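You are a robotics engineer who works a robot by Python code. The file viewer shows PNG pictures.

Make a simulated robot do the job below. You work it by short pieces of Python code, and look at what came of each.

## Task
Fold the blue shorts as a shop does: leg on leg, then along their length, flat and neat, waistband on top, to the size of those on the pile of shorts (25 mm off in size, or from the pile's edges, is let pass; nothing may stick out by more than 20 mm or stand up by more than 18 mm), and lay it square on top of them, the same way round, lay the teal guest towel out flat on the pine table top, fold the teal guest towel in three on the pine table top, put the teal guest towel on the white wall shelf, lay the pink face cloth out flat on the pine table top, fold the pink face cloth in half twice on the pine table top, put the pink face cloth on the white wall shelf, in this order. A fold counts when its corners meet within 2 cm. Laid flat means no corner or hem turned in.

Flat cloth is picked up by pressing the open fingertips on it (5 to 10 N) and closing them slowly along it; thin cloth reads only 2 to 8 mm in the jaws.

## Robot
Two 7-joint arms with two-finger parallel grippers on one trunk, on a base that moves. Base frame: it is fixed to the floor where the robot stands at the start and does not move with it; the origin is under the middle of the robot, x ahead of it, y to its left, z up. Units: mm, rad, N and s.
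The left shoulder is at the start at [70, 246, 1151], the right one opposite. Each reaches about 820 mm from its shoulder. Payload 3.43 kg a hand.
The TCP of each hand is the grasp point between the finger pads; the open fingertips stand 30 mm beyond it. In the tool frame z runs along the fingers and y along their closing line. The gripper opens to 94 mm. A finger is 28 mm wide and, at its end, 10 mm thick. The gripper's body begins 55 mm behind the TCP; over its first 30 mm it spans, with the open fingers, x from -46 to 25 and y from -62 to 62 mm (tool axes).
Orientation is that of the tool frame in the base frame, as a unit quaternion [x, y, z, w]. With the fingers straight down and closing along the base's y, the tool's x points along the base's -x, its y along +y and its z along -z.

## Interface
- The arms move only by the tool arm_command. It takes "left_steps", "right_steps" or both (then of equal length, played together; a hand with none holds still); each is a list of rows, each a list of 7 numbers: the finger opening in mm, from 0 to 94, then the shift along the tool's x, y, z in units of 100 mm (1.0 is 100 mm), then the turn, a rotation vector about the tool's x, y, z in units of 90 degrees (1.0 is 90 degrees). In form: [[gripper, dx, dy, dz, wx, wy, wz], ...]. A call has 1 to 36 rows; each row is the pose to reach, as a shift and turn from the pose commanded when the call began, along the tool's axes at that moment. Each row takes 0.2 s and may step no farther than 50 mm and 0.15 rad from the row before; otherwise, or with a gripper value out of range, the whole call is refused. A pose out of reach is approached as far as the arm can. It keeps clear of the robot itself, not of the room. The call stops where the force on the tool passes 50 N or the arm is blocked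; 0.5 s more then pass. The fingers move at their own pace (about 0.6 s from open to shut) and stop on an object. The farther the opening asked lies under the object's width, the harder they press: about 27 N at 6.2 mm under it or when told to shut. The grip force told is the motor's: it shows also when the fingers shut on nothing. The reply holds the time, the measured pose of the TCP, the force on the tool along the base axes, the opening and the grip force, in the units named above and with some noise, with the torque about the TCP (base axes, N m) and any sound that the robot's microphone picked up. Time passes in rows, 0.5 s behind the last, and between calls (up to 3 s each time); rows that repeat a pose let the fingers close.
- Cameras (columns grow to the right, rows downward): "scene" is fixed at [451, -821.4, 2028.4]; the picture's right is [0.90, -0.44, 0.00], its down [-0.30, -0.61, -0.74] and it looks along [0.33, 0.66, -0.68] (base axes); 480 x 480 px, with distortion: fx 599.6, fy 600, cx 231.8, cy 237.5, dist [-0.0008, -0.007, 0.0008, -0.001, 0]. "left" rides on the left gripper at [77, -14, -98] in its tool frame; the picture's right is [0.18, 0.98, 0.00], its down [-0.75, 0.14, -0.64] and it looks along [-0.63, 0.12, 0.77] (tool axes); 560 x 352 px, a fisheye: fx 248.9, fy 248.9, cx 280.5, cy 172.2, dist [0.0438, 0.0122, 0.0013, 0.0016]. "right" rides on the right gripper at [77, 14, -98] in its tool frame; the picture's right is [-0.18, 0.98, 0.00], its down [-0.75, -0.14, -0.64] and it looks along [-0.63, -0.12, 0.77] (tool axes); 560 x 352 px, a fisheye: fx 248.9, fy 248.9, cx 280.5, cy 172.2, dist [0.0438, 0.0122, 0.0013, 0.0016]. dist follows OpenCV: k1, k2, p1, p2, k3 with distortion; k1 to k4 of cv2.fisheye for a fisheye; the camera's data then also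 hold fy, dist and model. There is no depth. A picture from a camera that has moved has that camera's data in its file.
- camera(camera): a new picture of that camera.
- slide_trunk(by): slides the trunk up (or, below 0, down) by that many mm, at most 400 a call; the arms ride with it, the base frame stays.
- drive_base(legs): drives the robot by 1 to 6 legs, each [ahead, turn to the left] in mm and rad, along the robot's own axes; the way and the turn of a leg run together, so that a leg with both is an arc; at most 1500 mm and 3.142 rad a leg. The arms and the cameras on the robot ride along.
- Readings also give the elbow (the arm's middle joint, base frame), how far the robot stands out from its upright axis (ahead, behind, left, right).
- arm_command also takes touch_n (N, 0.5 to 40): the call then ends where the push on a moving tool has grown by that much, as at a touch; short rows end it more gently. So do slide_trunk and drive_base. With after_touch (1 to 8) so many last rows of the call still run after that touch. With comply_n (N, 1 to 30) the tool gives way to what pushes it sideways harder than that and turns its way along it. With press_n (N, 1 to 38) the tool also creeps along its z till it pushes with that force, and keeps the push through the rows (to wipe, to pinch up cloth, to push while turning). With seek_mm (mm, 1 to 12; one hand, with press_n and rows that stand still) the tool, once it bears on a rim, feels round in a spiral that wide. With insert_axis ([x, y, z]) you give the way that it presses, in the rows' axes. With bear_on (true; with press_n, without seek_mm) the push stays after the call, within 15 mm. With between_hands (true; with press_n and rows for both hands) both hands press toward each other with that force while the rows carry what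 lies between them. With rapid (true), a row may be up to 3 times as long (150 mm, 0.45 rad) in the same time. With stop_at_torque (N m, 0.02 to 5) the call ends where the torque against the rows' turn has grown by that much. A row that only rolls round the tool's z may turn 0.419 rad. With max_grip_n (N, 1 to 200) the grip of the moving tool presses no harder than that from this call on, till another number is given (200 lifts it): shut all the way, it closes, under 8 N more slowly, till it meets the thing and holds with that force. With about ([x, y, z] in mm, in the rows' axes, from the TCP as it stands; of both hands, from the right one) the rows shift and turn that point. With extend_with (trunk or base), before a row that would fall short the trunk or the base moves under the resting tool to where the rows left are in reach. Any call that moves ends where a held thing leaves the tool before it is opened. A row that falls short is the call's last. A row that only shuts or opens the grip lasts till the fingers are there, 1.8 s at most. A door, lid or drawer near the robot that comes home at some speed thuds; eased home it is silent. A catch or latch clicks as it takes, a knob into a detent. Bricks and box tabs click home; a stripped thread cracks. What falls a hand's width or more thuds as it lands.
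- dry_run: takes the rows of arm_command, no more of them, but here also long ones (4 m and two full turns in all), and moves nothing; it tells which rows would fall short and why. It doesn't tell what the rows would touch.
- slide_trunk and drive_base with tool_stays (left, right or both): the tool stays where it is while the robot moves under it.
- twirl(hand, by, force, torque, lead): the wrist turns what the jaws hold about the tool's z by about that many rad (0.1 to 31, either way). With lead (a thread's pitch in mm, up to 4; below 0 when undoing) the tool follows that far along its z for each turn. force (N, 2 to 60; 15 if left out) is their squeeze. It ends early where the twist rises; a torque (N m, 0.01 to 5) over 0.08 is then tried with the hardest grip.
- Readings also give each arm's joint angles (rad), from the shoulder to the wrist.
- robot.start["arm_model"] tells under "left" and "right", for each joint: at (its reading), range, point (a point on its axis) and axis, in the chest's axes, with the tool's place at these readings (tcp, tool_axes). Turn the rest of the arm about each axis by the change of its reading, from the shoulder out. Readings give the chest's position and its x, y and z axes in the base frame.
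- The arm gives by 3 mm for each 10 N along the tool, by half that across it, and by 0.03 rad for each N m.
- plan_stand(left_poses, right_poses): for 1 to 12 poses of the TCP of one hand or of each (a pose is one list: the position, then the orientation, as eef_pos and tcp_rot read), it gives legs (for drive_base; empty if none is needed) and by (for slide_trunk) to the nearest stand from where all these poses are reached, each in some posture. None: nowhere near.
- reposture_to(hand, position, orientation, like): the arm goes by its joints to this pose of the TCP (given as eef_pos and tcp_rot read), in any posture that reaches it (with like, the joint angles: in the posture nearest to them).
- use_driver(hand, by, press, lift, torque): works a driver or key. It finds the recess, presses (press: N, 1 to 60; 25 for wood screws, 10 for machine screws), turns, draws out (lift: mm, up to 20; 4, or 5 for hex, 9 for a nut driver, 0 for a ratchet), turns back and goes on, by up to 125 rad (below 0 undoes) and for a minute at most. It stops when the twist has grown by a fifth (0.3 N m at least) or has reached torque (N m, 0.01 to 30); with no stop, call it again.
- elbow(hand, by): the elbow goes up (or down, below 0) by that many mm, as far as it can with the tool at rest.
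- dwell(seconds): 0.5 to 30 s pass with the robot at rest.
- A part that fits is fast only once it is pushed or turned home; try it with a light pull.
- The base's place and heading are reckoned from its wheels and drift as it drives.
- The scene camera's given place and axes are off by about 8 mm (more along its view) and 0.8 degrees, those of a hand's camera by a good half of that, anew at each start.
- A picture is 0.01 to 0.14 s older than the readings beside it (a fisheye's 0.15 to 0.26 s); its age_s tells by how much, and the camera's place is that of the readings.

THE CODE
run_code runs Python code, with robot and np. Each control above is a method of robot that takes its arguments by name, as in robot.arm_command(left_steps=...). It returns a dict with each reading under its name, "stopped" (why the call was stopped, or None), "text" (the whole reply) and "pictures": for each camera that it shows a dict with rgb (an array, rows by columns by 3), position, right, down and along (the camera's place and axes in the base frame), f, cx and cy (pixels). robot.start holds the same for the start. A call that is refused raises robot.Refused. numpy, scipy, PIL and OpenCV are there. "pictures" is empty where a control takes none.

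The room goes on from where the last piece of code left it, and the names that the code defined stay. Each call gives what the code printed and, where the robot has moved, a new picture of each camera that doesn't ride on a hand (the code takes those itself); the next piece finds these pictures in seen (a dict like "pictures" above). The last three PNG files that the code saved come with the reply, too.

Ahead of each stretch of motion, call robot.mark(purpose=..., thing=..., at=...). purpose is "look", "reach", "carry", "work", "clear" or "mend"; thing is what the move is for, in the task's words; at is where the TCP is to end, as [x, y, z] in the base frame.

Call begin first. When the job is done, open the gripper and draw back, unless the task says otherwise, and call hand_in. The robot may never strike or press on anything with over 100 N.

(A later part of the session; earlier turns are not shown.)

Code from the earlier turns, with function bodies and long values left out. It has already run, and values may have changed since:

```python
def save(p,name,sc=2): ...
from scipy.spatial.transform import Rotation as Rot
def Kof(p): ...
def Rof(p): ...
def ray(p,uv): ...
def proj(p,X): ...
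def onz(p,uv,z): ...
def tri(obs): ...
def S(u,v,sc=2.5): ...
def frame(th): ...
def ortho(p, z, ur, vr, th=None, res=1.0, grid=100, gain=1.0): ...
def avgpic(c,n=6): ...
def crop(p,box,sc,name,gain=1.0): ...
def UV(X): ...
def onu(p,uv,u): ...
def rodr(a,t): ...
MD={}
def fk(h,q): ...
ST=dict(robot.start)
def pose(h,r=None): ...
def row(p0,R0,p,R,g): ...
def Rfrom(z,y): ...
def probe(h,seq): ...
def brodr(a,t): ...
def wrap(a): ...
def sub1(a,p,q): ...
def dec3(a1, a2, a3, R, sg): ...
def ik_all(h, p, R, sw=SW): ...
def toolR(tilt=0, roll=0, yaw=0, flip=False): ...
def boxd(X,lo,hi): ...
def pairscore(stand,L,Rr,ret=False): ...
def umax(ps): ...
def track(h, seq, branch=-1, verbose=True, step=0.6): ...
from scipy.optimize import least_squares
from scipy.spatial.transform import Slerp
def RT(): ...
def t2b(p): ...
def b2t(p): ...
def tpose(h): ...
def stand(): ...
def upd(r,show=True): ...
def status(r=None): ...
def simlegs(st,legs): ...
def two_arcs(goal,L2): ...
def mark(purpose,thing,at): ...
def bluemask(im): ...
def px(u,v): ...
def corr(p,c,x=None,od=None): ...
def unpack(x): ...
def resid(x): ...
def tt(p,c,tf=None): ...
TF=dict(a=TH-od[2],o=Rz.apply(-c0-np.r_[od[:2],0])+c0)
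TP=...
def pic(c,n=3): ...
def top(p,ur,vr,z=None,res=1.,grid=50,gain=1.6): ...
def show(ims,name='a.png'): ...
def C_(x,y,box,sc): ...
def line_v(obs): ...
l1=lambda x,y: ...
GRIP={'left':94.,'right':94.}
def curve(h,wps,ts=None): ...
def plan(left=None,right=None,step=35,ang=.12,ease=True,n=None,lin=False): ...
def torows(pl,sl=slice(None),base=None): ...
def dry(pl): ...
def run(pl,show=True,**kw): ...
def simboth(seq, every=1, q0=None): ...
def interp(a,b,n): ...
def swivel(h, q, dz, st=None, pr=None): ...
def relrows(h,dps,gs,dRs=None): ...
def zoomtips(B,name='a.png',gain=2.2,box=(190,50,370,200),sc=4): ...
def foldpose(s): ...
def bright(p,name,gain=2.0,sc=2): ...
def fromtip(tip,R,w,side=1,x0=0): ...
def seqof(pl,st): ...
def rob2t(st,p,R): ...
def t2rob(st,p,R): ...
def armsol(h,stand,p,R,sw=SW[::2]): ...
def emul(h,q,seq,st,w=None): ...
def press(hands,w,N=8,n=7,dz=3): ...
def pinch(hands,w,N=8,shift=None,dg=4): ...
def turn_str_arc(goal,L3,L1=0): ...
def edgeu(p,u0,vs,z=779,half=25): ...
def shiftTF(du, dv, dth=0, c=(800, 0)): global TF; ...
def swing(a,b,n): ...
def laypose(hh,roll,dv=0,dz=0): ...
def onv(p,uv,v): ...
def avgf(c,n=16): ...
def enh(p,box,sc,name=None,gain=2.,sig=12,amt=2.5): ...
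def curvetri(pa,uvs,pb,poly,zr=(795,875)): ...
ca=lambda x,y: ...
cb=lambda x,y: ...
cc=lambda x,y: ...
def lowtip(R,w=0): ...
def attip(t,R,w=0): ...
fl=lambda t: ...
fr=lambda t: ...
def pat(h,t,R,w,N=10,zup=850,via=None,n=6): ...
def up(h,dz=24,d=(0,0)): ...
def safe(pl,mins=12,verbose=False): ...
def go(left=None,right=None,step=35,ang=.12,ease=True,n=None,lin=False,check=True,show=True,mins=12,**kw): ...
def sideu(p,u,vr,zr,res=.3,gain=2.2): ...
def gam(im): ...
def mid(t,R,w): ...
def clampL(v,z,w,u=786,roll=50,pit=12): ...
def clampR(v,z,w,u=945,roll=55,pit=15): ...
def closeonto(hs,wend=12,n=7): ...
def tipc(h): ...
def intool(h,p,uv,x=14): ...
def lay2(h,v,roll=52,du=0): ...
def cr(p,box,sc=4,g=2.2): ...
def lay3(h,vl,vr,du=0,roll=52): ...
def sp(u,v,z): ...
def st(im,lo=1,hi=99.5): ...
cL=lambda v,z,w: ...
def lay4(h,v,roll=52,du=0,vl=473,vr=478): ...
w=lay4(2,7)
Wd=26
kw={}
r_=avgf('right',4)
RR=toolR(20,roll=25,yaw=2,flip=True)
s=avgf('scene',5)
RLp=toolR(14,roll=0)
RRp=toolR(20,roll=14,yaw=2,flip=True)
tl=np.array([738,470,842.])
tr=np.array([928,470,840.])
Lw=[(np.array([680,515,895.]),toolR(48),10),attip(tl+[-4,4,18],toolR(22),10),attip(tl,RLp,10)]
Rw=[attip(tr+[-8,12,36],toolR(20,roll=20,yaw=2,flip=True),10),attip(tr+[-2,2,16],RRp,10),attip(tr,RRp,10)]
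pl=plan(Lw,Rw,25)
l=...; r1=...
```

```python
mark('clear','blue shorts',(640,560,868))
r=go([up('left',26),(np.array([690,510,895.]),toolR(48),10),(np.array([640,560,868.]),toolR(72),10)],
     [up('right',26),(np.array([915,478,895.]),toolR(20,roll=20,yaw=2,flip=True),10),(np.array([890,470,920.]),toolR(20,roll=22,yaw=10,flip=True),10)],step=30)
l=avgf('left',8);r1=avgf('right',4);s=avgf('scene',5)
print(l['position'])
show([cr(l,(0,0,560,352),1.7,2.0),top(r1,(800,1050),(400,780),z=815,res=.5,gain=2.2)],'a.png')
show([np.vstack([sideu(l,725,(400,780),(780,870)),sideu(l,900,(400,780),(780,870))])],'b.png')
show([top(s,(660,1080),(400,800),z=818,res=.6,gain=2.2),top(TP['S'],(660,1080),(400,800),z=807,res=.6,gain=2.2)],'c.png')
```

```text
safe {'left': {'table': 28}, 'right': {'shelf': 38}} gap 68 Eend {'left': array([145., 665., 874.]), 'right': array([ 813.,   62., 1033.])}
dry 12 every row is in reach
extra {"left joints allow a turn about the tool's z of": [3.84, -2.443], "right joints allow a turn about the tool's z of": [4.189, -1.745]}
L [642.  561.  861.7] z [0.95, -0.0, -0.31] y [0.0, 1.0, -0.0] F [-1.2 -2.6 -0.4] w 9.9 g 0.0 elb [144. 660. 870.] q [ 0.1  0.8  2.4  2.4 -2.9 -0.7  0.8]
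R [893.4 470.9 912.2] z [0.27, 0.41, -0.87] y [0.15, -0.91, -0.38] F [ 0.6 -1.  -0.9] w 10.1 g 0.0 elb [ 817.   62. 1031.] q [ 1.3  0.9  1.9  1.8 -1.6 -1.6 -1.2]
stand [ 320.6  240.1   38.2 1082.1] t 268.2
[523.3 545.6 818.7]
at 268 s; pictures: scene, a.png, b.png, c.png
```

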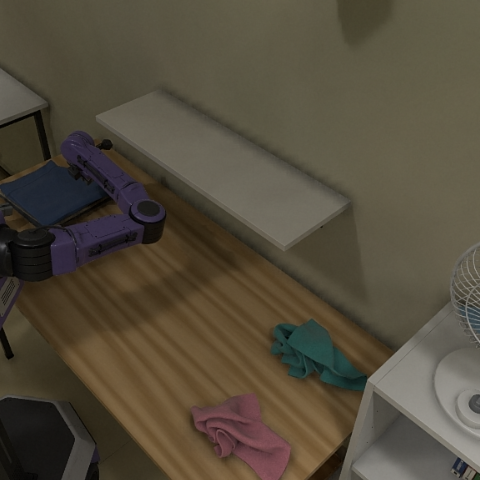

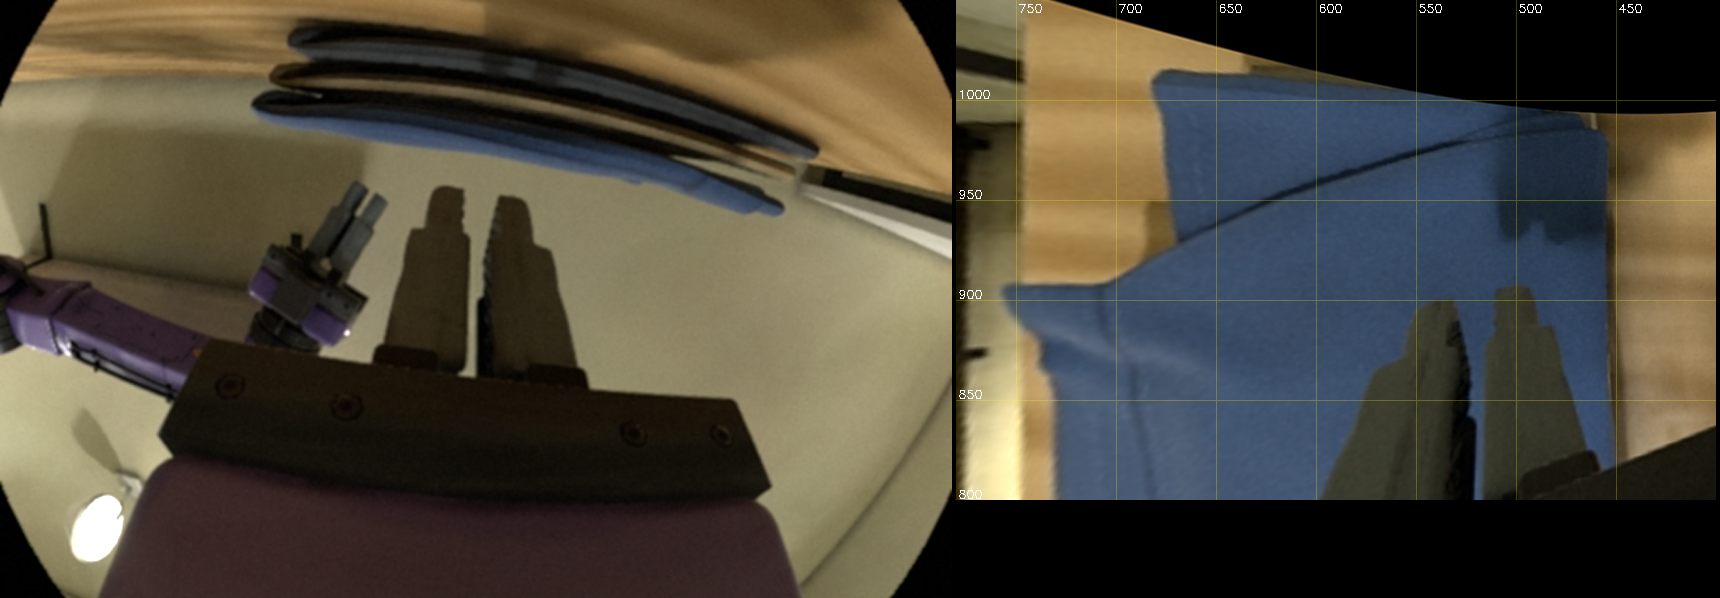

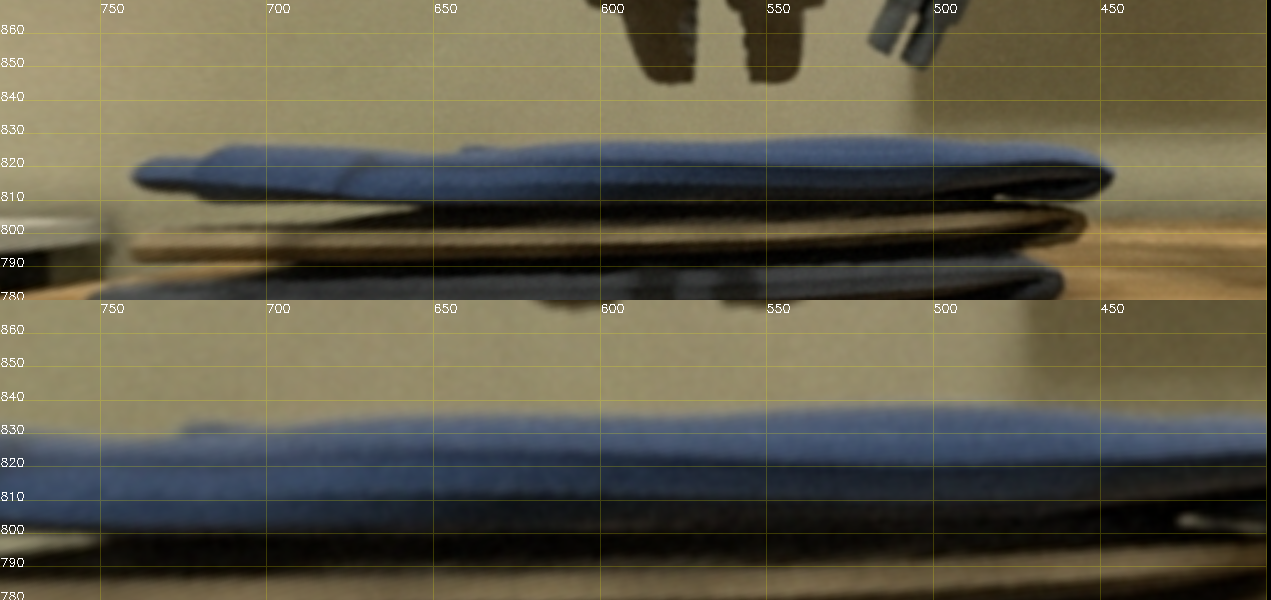

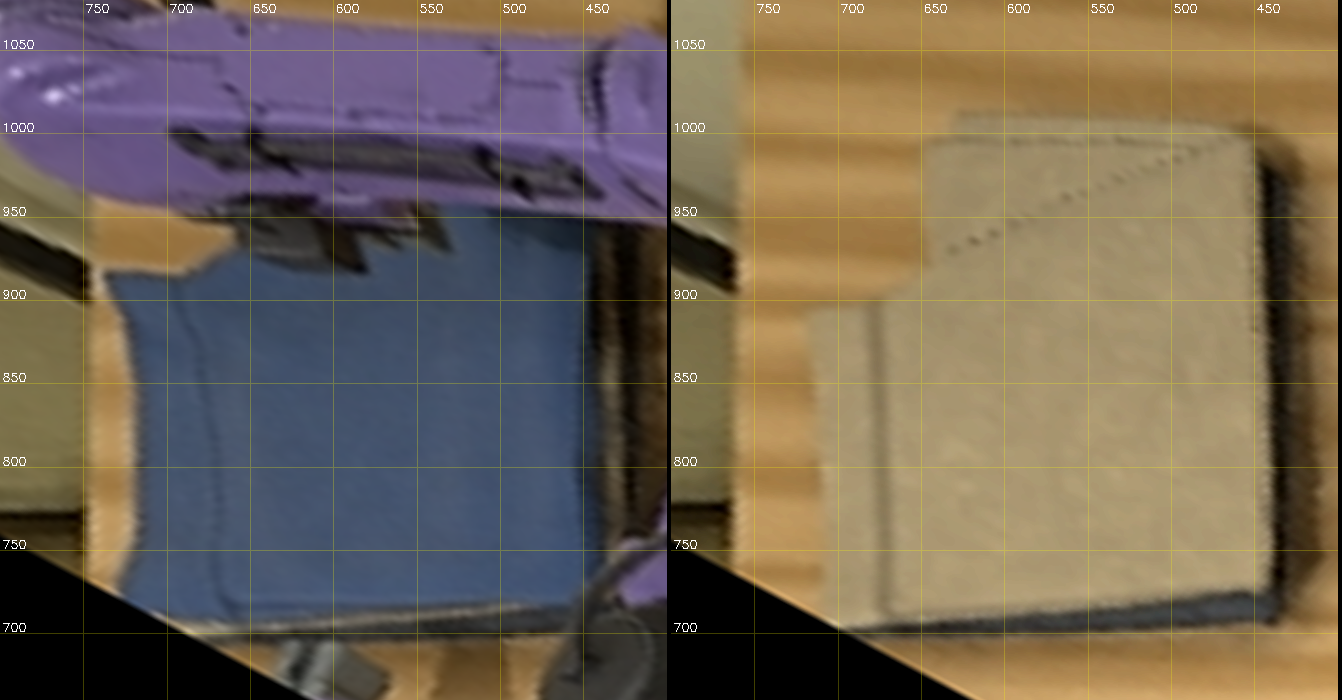

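```python
print(b2t(np.zeros(3)),np.degrees(TF['a']))
print(ST['text'][:1500])
show([cr(TP['L0'],(0,0,560,352),1.6,1.6),cr(TP['R0'],(0,0,560,352),1.6,1.6)],'a.png')
show([cr(TP['L1'],(0,0,560,352),1.6,1.6),cr(TP['R1'],(0,0,560,352),1.6,1.6)],'b.png')
for k in('L0','R0','L1','R1'):print(k,TP[k]['position'],TP[k]['along'])
s=avgf('scene',12)
show([top(s,(560,1140),(-640,-200),z=790,res=.5,gain=1.9),cr(TP['S'],(0,0,480,480),2,1.4)],'c.png')
```

```text
[ 0.1 11.9  0. ] 17.009824706587587
time_s: 268.2
left_eef_pos: [453.2, 712.9, 861.7]
left_tcp_rot: [-0.121, 0.801, 0.085, 0.58]
left_force: [-0.4, -2.8, -0.4]
left_ft_torque: [0.08, -0.06, 0.29]
left_width: 9.9
left_gripper_force: 0.0
left_joint angles: [0.129, 0.796, 2.41, 2.353, -2.852, -0.749, 0.799]
left_elbow: [-52.0, 662.0, 870.0]
right_eef_pos: [719.9, 700.2, 912.2]
right_tcp_rot: [0.948, 0.19, 0.119, -0.224]
right_force: [0.9, -0.8, -0.9]
right_ft_torque: [0.17, 0.12, 0.09]
right_width: 10.1
right_gripper_force: 0.0
right_joint angles: [1.276, 0.857, 1.911, 1.815, -1.564, -1.552, -1.187]
right_elbow: [766.0, 287.0, 1031.0]
left joints allow a turn about the tool's z of: [3.84, -2.443]
right joints allow a turn about the tool's z of: [4.189, -1.745]
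trunk travel left (down, up): [-662.0, 178.0]
robot x, y, heading: [239.7, 312.0, 0.963]
stands out: [620.0, 270.0, 520.0, 520.0]
chest position: [242.4, 314.2, 1082.1]
chest axes: [[0.5675, 0.8234, -0.0002], [-0.8234, 0.5675, 0.0002], [0.0002, 0.0, 1.0]]
L0 [ 406.3   67.4 1516.9] [ 0.6 -0.1 -0.8]
R0 [ 273.  -218.2 1491. ] [ 0.6 -0.3 -0.8]
L1 [ 470.   272.1 1446.8] [ 0.3  0.6 -0.8]
R1 [ 686.7   41.9 1421.7] [ 0.5  0.4 -0.8]
at 268 s; pictures: a.png, b.png, c.png
```

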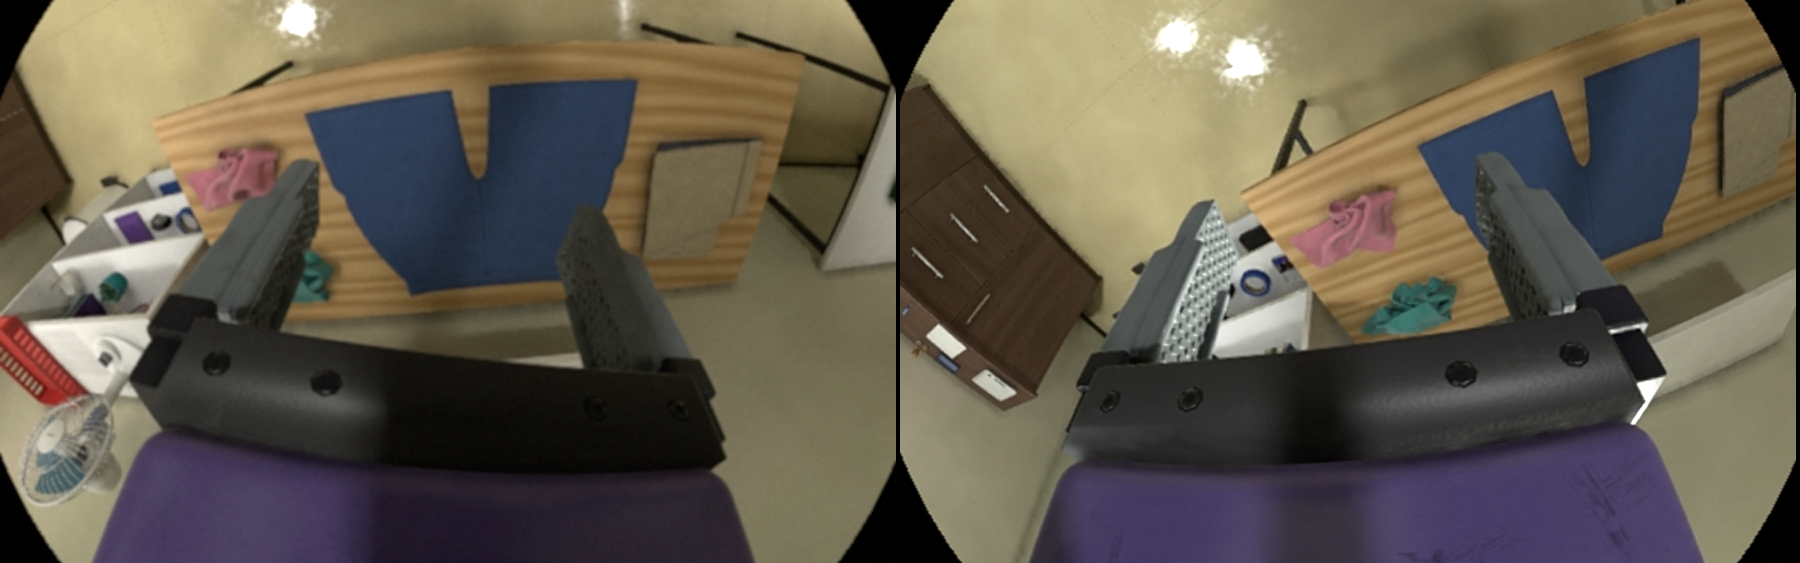

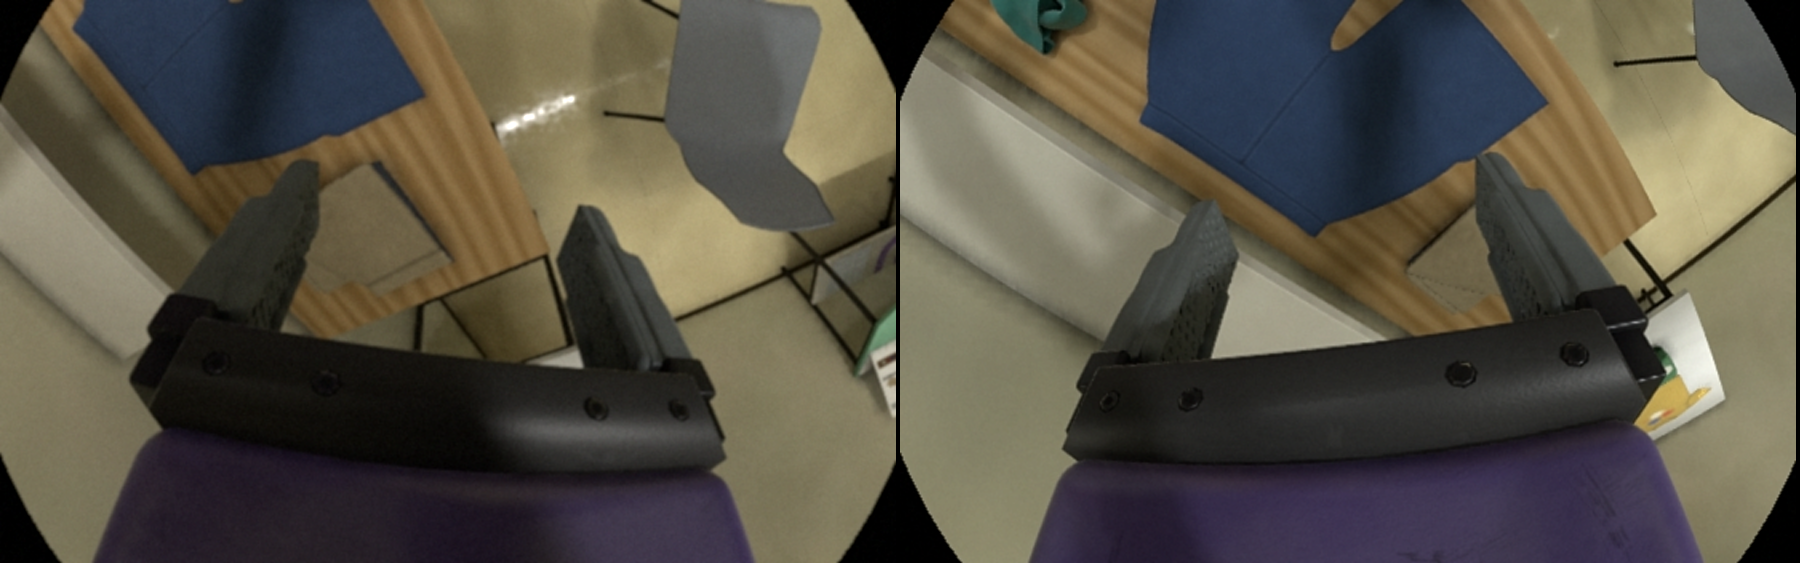

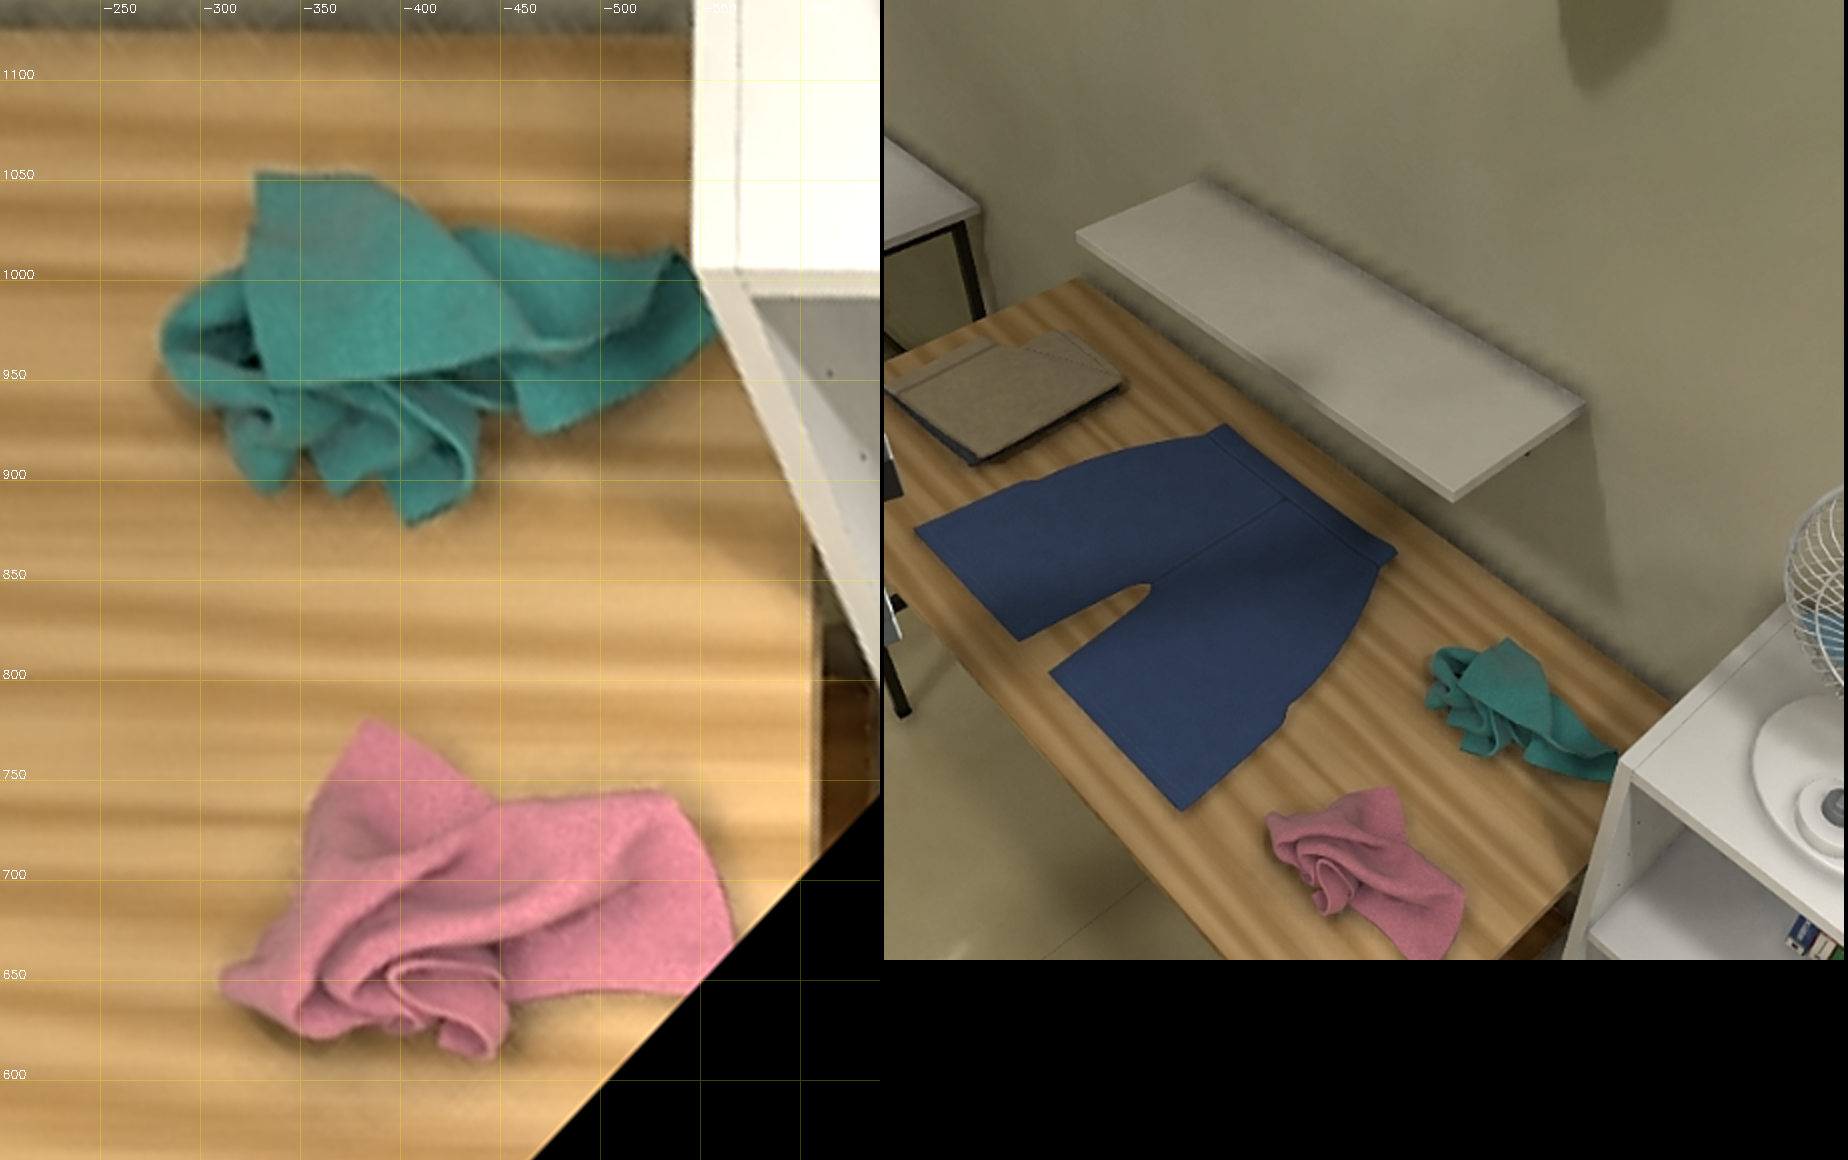

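```python
p=TP['L1']
print('back',[onz(p,[(x/1.6,y/1.6)],z)[0].round() for x,y in[(745,225),(833,222)] for z in(780,860)])
print('seat',[onz(p,[(x/1.6,y/1.6)],450)[0].round() for x,y in[(667,120),(682,2),(820,15),(785,150)]],'feet',[onz(p,[(x/1.6,y/1.6)],0)[0].round() for x,y in[(605,114),(645,1)]])
for L2 in(250,330,420,500):
    lg=two_arcs((385,-100,0),L2);print(L2,np.round(lg,2),[np.round(simlegs(stand(),[[lg[0][0]*f,lg[0][1]*f]])) for f in(.5,1)],np.round(simlegs(stand(),[lg[0],[lg[1][0]/2,lg[1][1]/2]])))
print({h:MD[h]['rg'].round(2).tolist() for h in MD})
print(robot.start['text'][:900])
```

```text
back [array([ 61., 961., 780.]), array([110., 878., 860.]), array([-227., 1086.,  780.]), array([-143.,  988.,  860.])]
seat [array([ 82., 808., 450.]), array([-44., 517., 450.]), array([-483.,  675.,  450.]), array([-314., 1064.,  450.])] feet [array([147., 922.,   0.]), array([-138.,  578.,    0.])]
250 [[383.5  -3.8]
 [250.    3.1]] [array([478., 194., -71.]), array([ 384.,   60., -179.])] [305. -21. -90.]
330 [[253.3  -3.7]
 [330.    3. ]] [array([427., 213., -67.]), array([ 372.,  118., -173.])] [276.   3. -86.]
420 [[108.2  -3.5]
 [420.    2.9]] [array([367., 230., -63.]), array([ 347.,  187., -165.])] [240.  27. -83.]
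500 [[-20.   -3.4]
 [500.    2.8]] [array([312., 242., -60.]), array([ 315.,  250., -157.])] [206.  46. -79.]
{'left': [[-1.15, 2.97], [-0.4, 2.57], [-2.57, 2.57], [0.03, 2.51], [-2.86, 2.86], [-2.86, 2.86], [-3.0, 3.0]], 'right': [[-1.15, 2.97], [-0.4, 2.57], [-2.57, 2.57], [0.03, 2.51], [-2.86, 2.86], [-2.86, 2.86], [-3.0, 3.0]]}
time_s: 0.0
left_eef_pos: [446.0, 202.4, 1417.7]
left_tcp_rot: [0.0, 1.0, 0.001, 0.0]
left_force: [0.0, 0.0, 0.0]
left_ft_torque: [0.0, 0.0, 0.0]
left_width: 93.9
left_gripper_force: 0.1
left_joint angles: [2.894, 0.042, 0.258, 0.848, 1.18, -2.862, 1.482]
left_elbow: [169.0, 251.0, 1424.0]
right_eef_pos: [400.9, -137.7, 1394.8]
right_tcp_rot: [-0.001, 1.0, 0.0, 0.002]
right_force: [0.0, 0.0, 0.0]
right_ft_torque: [0.0, 0.0, 0.0]
right_width: 93.9
right_gripper_force: 0.0
right_joint angles: [2.857, 0.307, 0.922, 1.152, 0.688, -2.698, 1.827]
right_elbow: [166.0, -311.0, 1417.0]
trunk travel left (down, up): [-731.0, 109.0]
robot x, y, heading: [2.8, -2.4, 0.002]
stands out: [490.0, 270.0, 310.0, 390.0]
chest position: [0.2, -0.1, 1150.6]
chest axes: [[1.0, 0.0, -0.0002], [0.0, 1.0, 0.0001], [0.0002, -0.0001, 1.0]]
at 268 s; pictures: none, as the robot has not moved
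```

```python
def rel(a,l_,z,tilt=0,roll=0,yaw=0,g=40,st=None):
    u0,v0,ps,_=st or stand();Rz=Rot.from_euler('z',ps,degrees=True)
    return (np.array([u0,v0,0])+Rz.apply([a,l_,z]),Rz*toolR(tilt,roll,yaw),g)
pR,RRn=tpose('right')
Lw=[rel(440,105,905,62,yaw=-28,g=20),rel(440,140,950,40,yaw=-12,g=30),rel(430,170,990,22,g=40)]
for sg in(1,-1):
    Rw=[];pe,Re,_=rel(430,-200,990,18)
    zs=Slerp([0,1],Rot.concatenate([RRn*Rot.from_euler('z',sg*150,degrees=True),Re]))
    for f,pp in((.3,rel(545,-175,940)[0]),(.65,rel(480,-190,965)[0]),(1,pe)):
        Rw.append((pp,zs([f])[0]*Rot.from_euler('z',-sg*150*(1-f),degrees=True),10+30*f))
    pl=plan(Lw,Rw,step=35,ang=.135);print(sg);safe(pl);ok=dry(pl);q=simboth(seqof(pl,stand()),every=6);print(q)
    if sg==1: pl1=pl
    else: pl2=pl
```

```text
1
safe {'left': {'table': 24}, 'right': {'shelf': 45}} gap 238 Eend {'left': array([ 214.,  766., 1110.]), 'right': array([ 799.,  -11., 1108.])}
dry 23 left hand would fall short: row 7, 8, 9, 10, 11, 12, 13, 14, 15, 16, 17, 18 (row 7: joint 4 at its end (1 is at the shoulder); short by 9.0 mm and 0.035 rad; another posture of the arm reaches the last pose; with extend_with the robot looks for a place from which the rows are in reach)
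0 gap 238 | l shelf 400 mg 0.02 err 0 E [144. 660. 871.] | r shelf 45 mg 0.65 err 0 E [ 813.   62. 1031.]
6 gap 248 | l shelf 409 mg 0.01 err 7 E [141. 691. 903.] | r shelf 65 mg 0.57 err 0 E [ 813.   45. 1049.]
12 gap 250 | l shelf 401 mg 0.01 err 2 E [ 192.  766. 1063.] | r shelf 76 mg 0.39 err 0 E [ 809.   16. 1073.]
18 gap 265 | l shelf 402 mg 0.14 err 0 E [ 210.  767. 1096.] | r shelf 77 mg 0.27 err 0 E [ 802.   -5. 1098.]
22 gap 273 | l shelf 405 mg 0.21 err 0 E [ 214.  766. 1110.] | r shelf 78 mg 0.24 err 0 E [ 799.  -11. 1108.]
{'left': array([ 1.7,  1. ,  1.7,  2.3, -1.1, -2. ,  1.9]), 'right': array([ 1.7,  1.1,  1.7,  2.3, -1. , -2. ,  1.8])}
-1
safe {'left': {'table': 23}, 'right': {'shelf': 44}} gap 185 Eend {'left': array([ 211.,  765., 1122.]), 'right': array([ 818.,  103., 1080.])}
dry 34 left hand would fall short: row 10, 11, 12, 13, 14, 15, 16, 17, 18, 19, 20, 21, 22 (row 10: joint 4 at its end (1 is at the shoulder); short by 8.0 mm and 0.035 rad; another posture of the arm reaches the last pose; with extend_with the robot looks for a place from which the rows are in reach)
right hand would fall short: row 22, 23, 24, 25, 26, 27, 28 (row 22: joint 3, 7 at its end (1 is at the shoulder); short by 3.0 mm and 0.07 rad; another posture of the arm reaches the last pose; with extend_with the robot looks for a place from which the rows are in reach)
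0 gap 238 | l shelf 400 mg 0.02 err 0 E [144. 660. 870.] | r shelf 44 mg 0.65 err 0 E [ 813.   62. 1030.]
6 gap 250 | l shelf 409 mg 0.04 err 0 E [134. 672. 885.] | r shelf 53 mg 0.63 err 0 E [ 813.   51. 1039.]
12 gap 248 | l shelf 404 mg 0.01 err 15 E [ 171.  755. 1013.] | r shelf 68 mg 0.53 err 0 E [ 812.   37. 1047.]
18 gap 252 | l shelf 401 mg 0.01 err 3 E [ 192.  766. 1074.] | r shelf 86 mg 0.01 err 0 E [ 806.   27. 1026.]
24 gap 246 | l shelf 400 mg 0.08 err 0 E [ 203.  767. 1097.] | r shelf 122 mg 0.01 err 49 E [790.  66. 959.]
30 gap 245 | l shelf 404 mg 0.18 err 0 E [ 210.  766. 1117.] | r shelf 114 mg 0.01 err 241 E [ 806.   50. 1006.]
33 gap 185 | l shelf 405 mg 0.21 err 0 E [ 211.  765. 1122.] | r shelf 65 mg 0.01 err 231 E [ 818.  103. 1080.]
{'left': array([ 1.8,  1. ,  1.6,  2.3, -1.1, -1.9,  1.9]), 'right': array([ 1.5,  0.7,  1.9,  2.5, -0.4, -2.9, -3. ])}
at 268 s; pictures: scene
```

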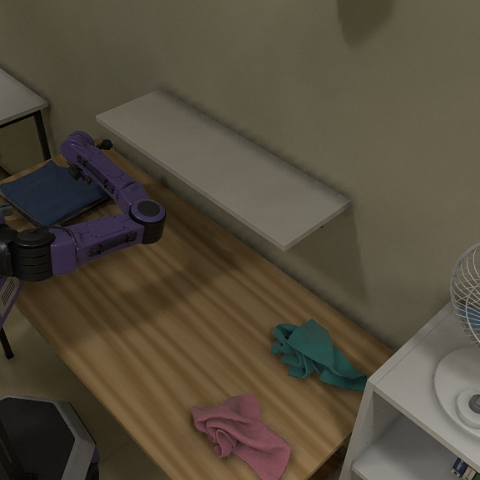

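```python
Lw=[rel(470,90,905,58,yaw=-28,g=20),rel(480,110,945,38,yaw=-12,g=30),rel(460,140,980,20,g=40)]
Rw=[];pe,Re,_=rel(450,-220,985,18);sg=1
zs=Slerp([0,1],Rot.concatenate([RRn*Rot.from_euler('z',sg*150,degrees=True),Re]))
for f,pp in((.3,rel(550,-180,940)[0]),(.65,rel(490,-200,965)[0]),(1,pe)):
    Rw.append((pp,zs([f])[0]*Rot.from_euler('z',-sg*150*(1-f),degrees=True),10+30*f))
mark('clear','blue shorts',pe)
go(Lw,Rw,step=35,ang=.135)
s0=stand();goal=np.array([385,-100.])
f=lambda x:[[x[0],.52],[0,-np.radians(s0[2])-.52],[x[1],0]]
x=least_squares(lambda x:np.array(simlegs(s0,f(x))[:2])-goal,[-400,300]).x;legs=[[float(a),float(b)] for a,b in f(x)];print(legs,simlegs(s0,legs[:1]))
mark('reach','teal guest towel',(835,-320,985))
r=upd(robot.drive_base(legs=legs));print(r['stopped'])
l=avgf('left',4);r_=avgf('right',6)
show([cr(l,(0,0,560,352),1.6,1.6),cr(r_,(0,0,560,352),1.6,1.6)],'a.png')
show([top(r_,(700,1160),(-700,-150),z=790,res=.5,gain=1.8)],'b.png')
```

```text
safe {'left': {'table': 24}, 'right': {'shelf': 45}} gap 227 Eend {'left': array([294., 745., 994.]), 'right': array([ 797.,  -19., 1101.])}
dry 23 every row is in reach
extra {"left joints allow a turn about the tool's z of": [5.411, -1.047], "right joints allow a turn about the tool's z of": [1.396, -5.061]}
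L [595.6 634.6 979.5] z [0.27, 0.21, -0.94] y [-0.61, 0.79, -0.0] F [ 0.  -1.4 -0.4] w 39.3 g 0.0 elb [ 279.  760. 1035.] q [ 1.3  0.8  2.1  2.2 -1.1 -2.3  2.1]
R [810.8 345.7 984.8] z [0.24, 0.19, -0.95] y [-0.62, 0.78, -0.0] F [ 0.5 -0.4 -0.3] w 39.6 g 0.1 elb [ 800.  -18. 1102.] q [ 1.7  1.2  1.7  2.2 -1.  -2.   1.7]
stand [ 320.6  240.1   38.2 1081.4] t 273.2
[[-430.37183655773896, 0.52], [0.0, -1.1861225536829683], [320.1197743058371, 0.0]] (np.float64(64.88022569416287), np.float64(-99.99999999999997), np.float64(67.9598163113135))
L [845.   38.8 979.8] z [0.34, -0.01, -0.94] y [0.02, 1.0, 0.0] F [-0.9 -0.8 -0.7] w 39.3 g 0.0 elb [ 679.  337. 1037.] q [ 1.3  0.8  2.1  2.2 -1.1 -2.3  2.1]
R [ 829.4 -321.4  985.2] z [0.31, -0.01, -0.95] y [0.01, 1.0, -0.0] F [-0.4 -1.1 -0.5] w 39.6 g 0.0 elb [ 593. -597. 1102.] q [ 1.7  1.2  1.7  2.2 -1.  -2.   1.7]
stand [ 389.7  -94.3   -0.7 1081.4] t 281.1
None
at 281 s; pictures: scene, a.png, b.png
```

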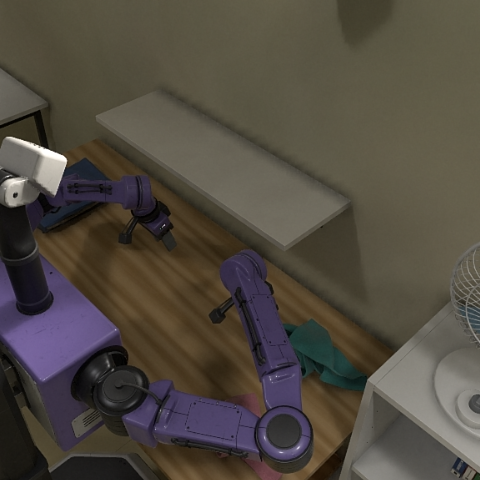

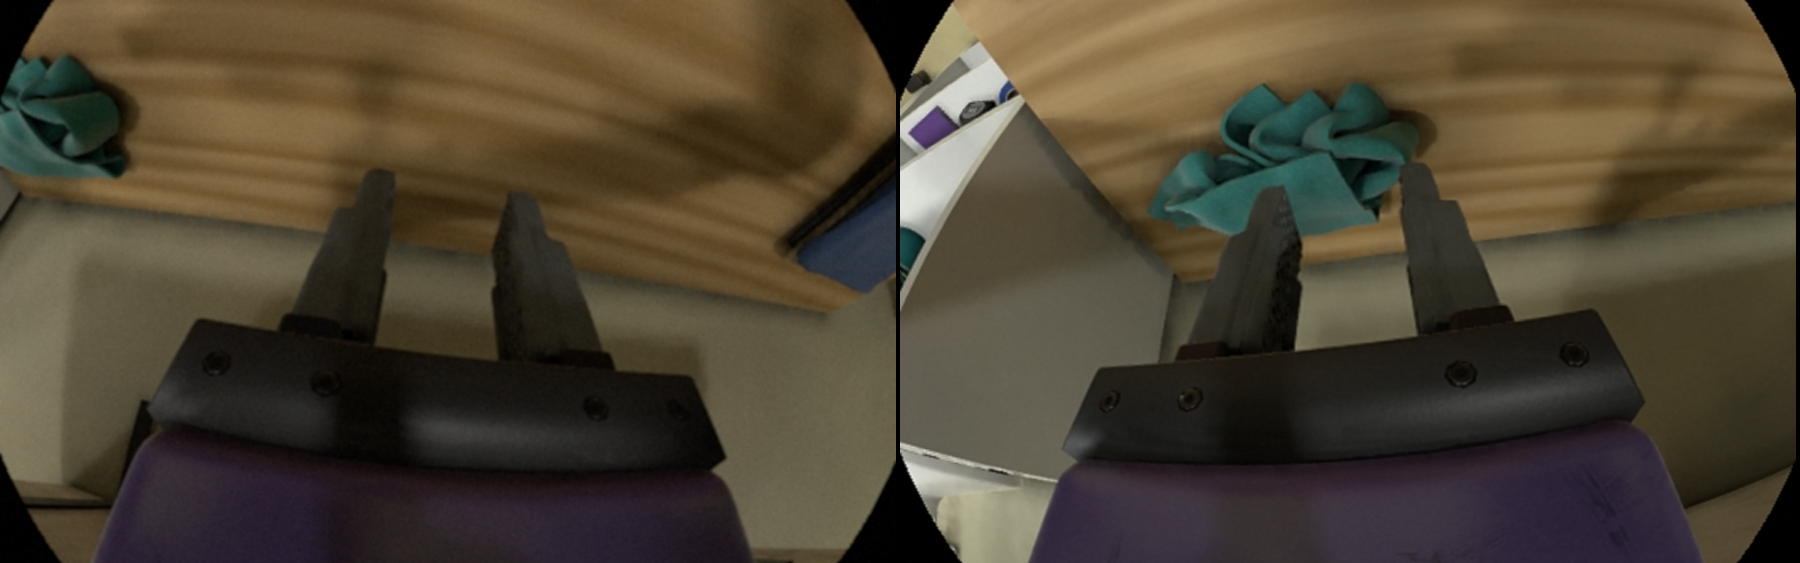

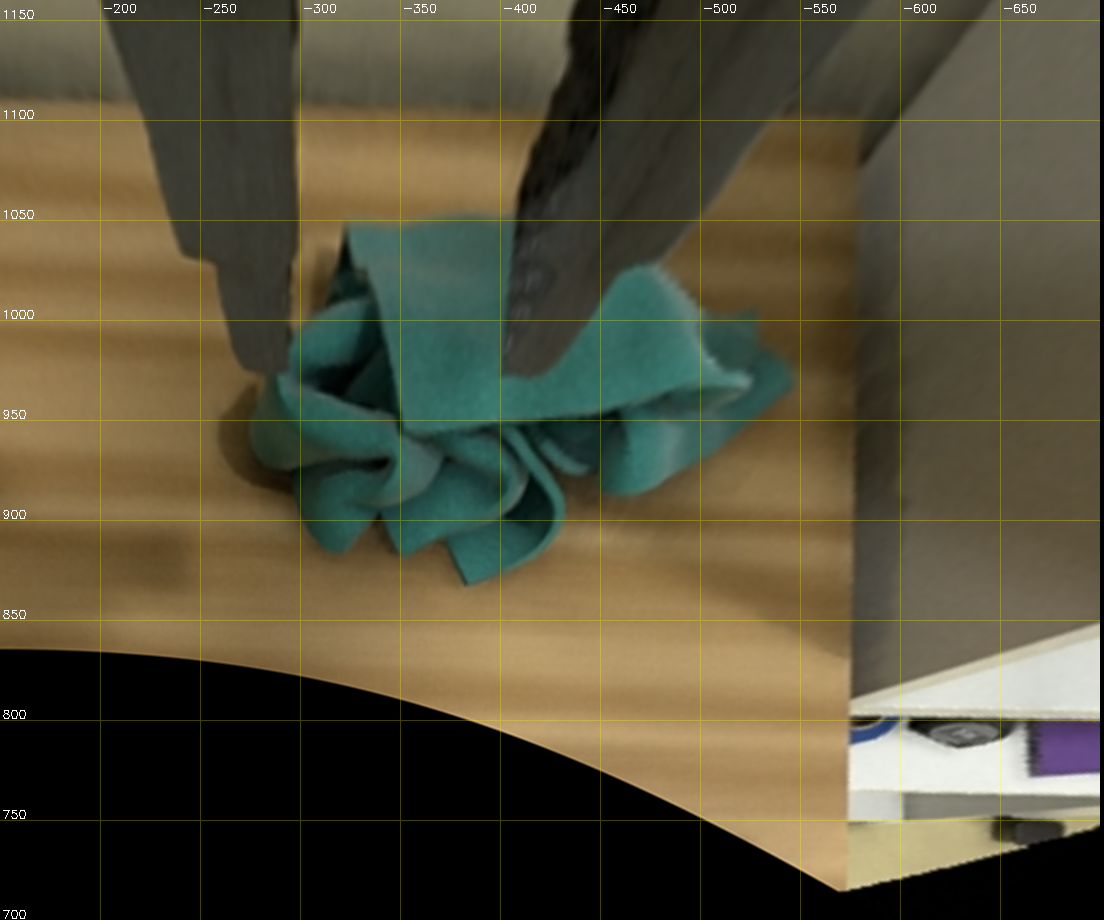

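```python
show([top(l,(760,1200),(-420,560),z=779,res=1,gain=1.8),top(r_,(760,1200),(-660,150),z=779,res=1,gain=1.8)],'b.png')
r_=avgf('right',12);l=avgf('left',12)
show([st(cr(r_,(140,40,340,160),8,1.))],'a.png')
show([st(cr(l,(0,20,100,125),8,1.)),st(cr(s,(260,305,380,405),8,1.))],'c.png')
```

```text
at 281 s; pictures: b.png, a.png, c.png
```

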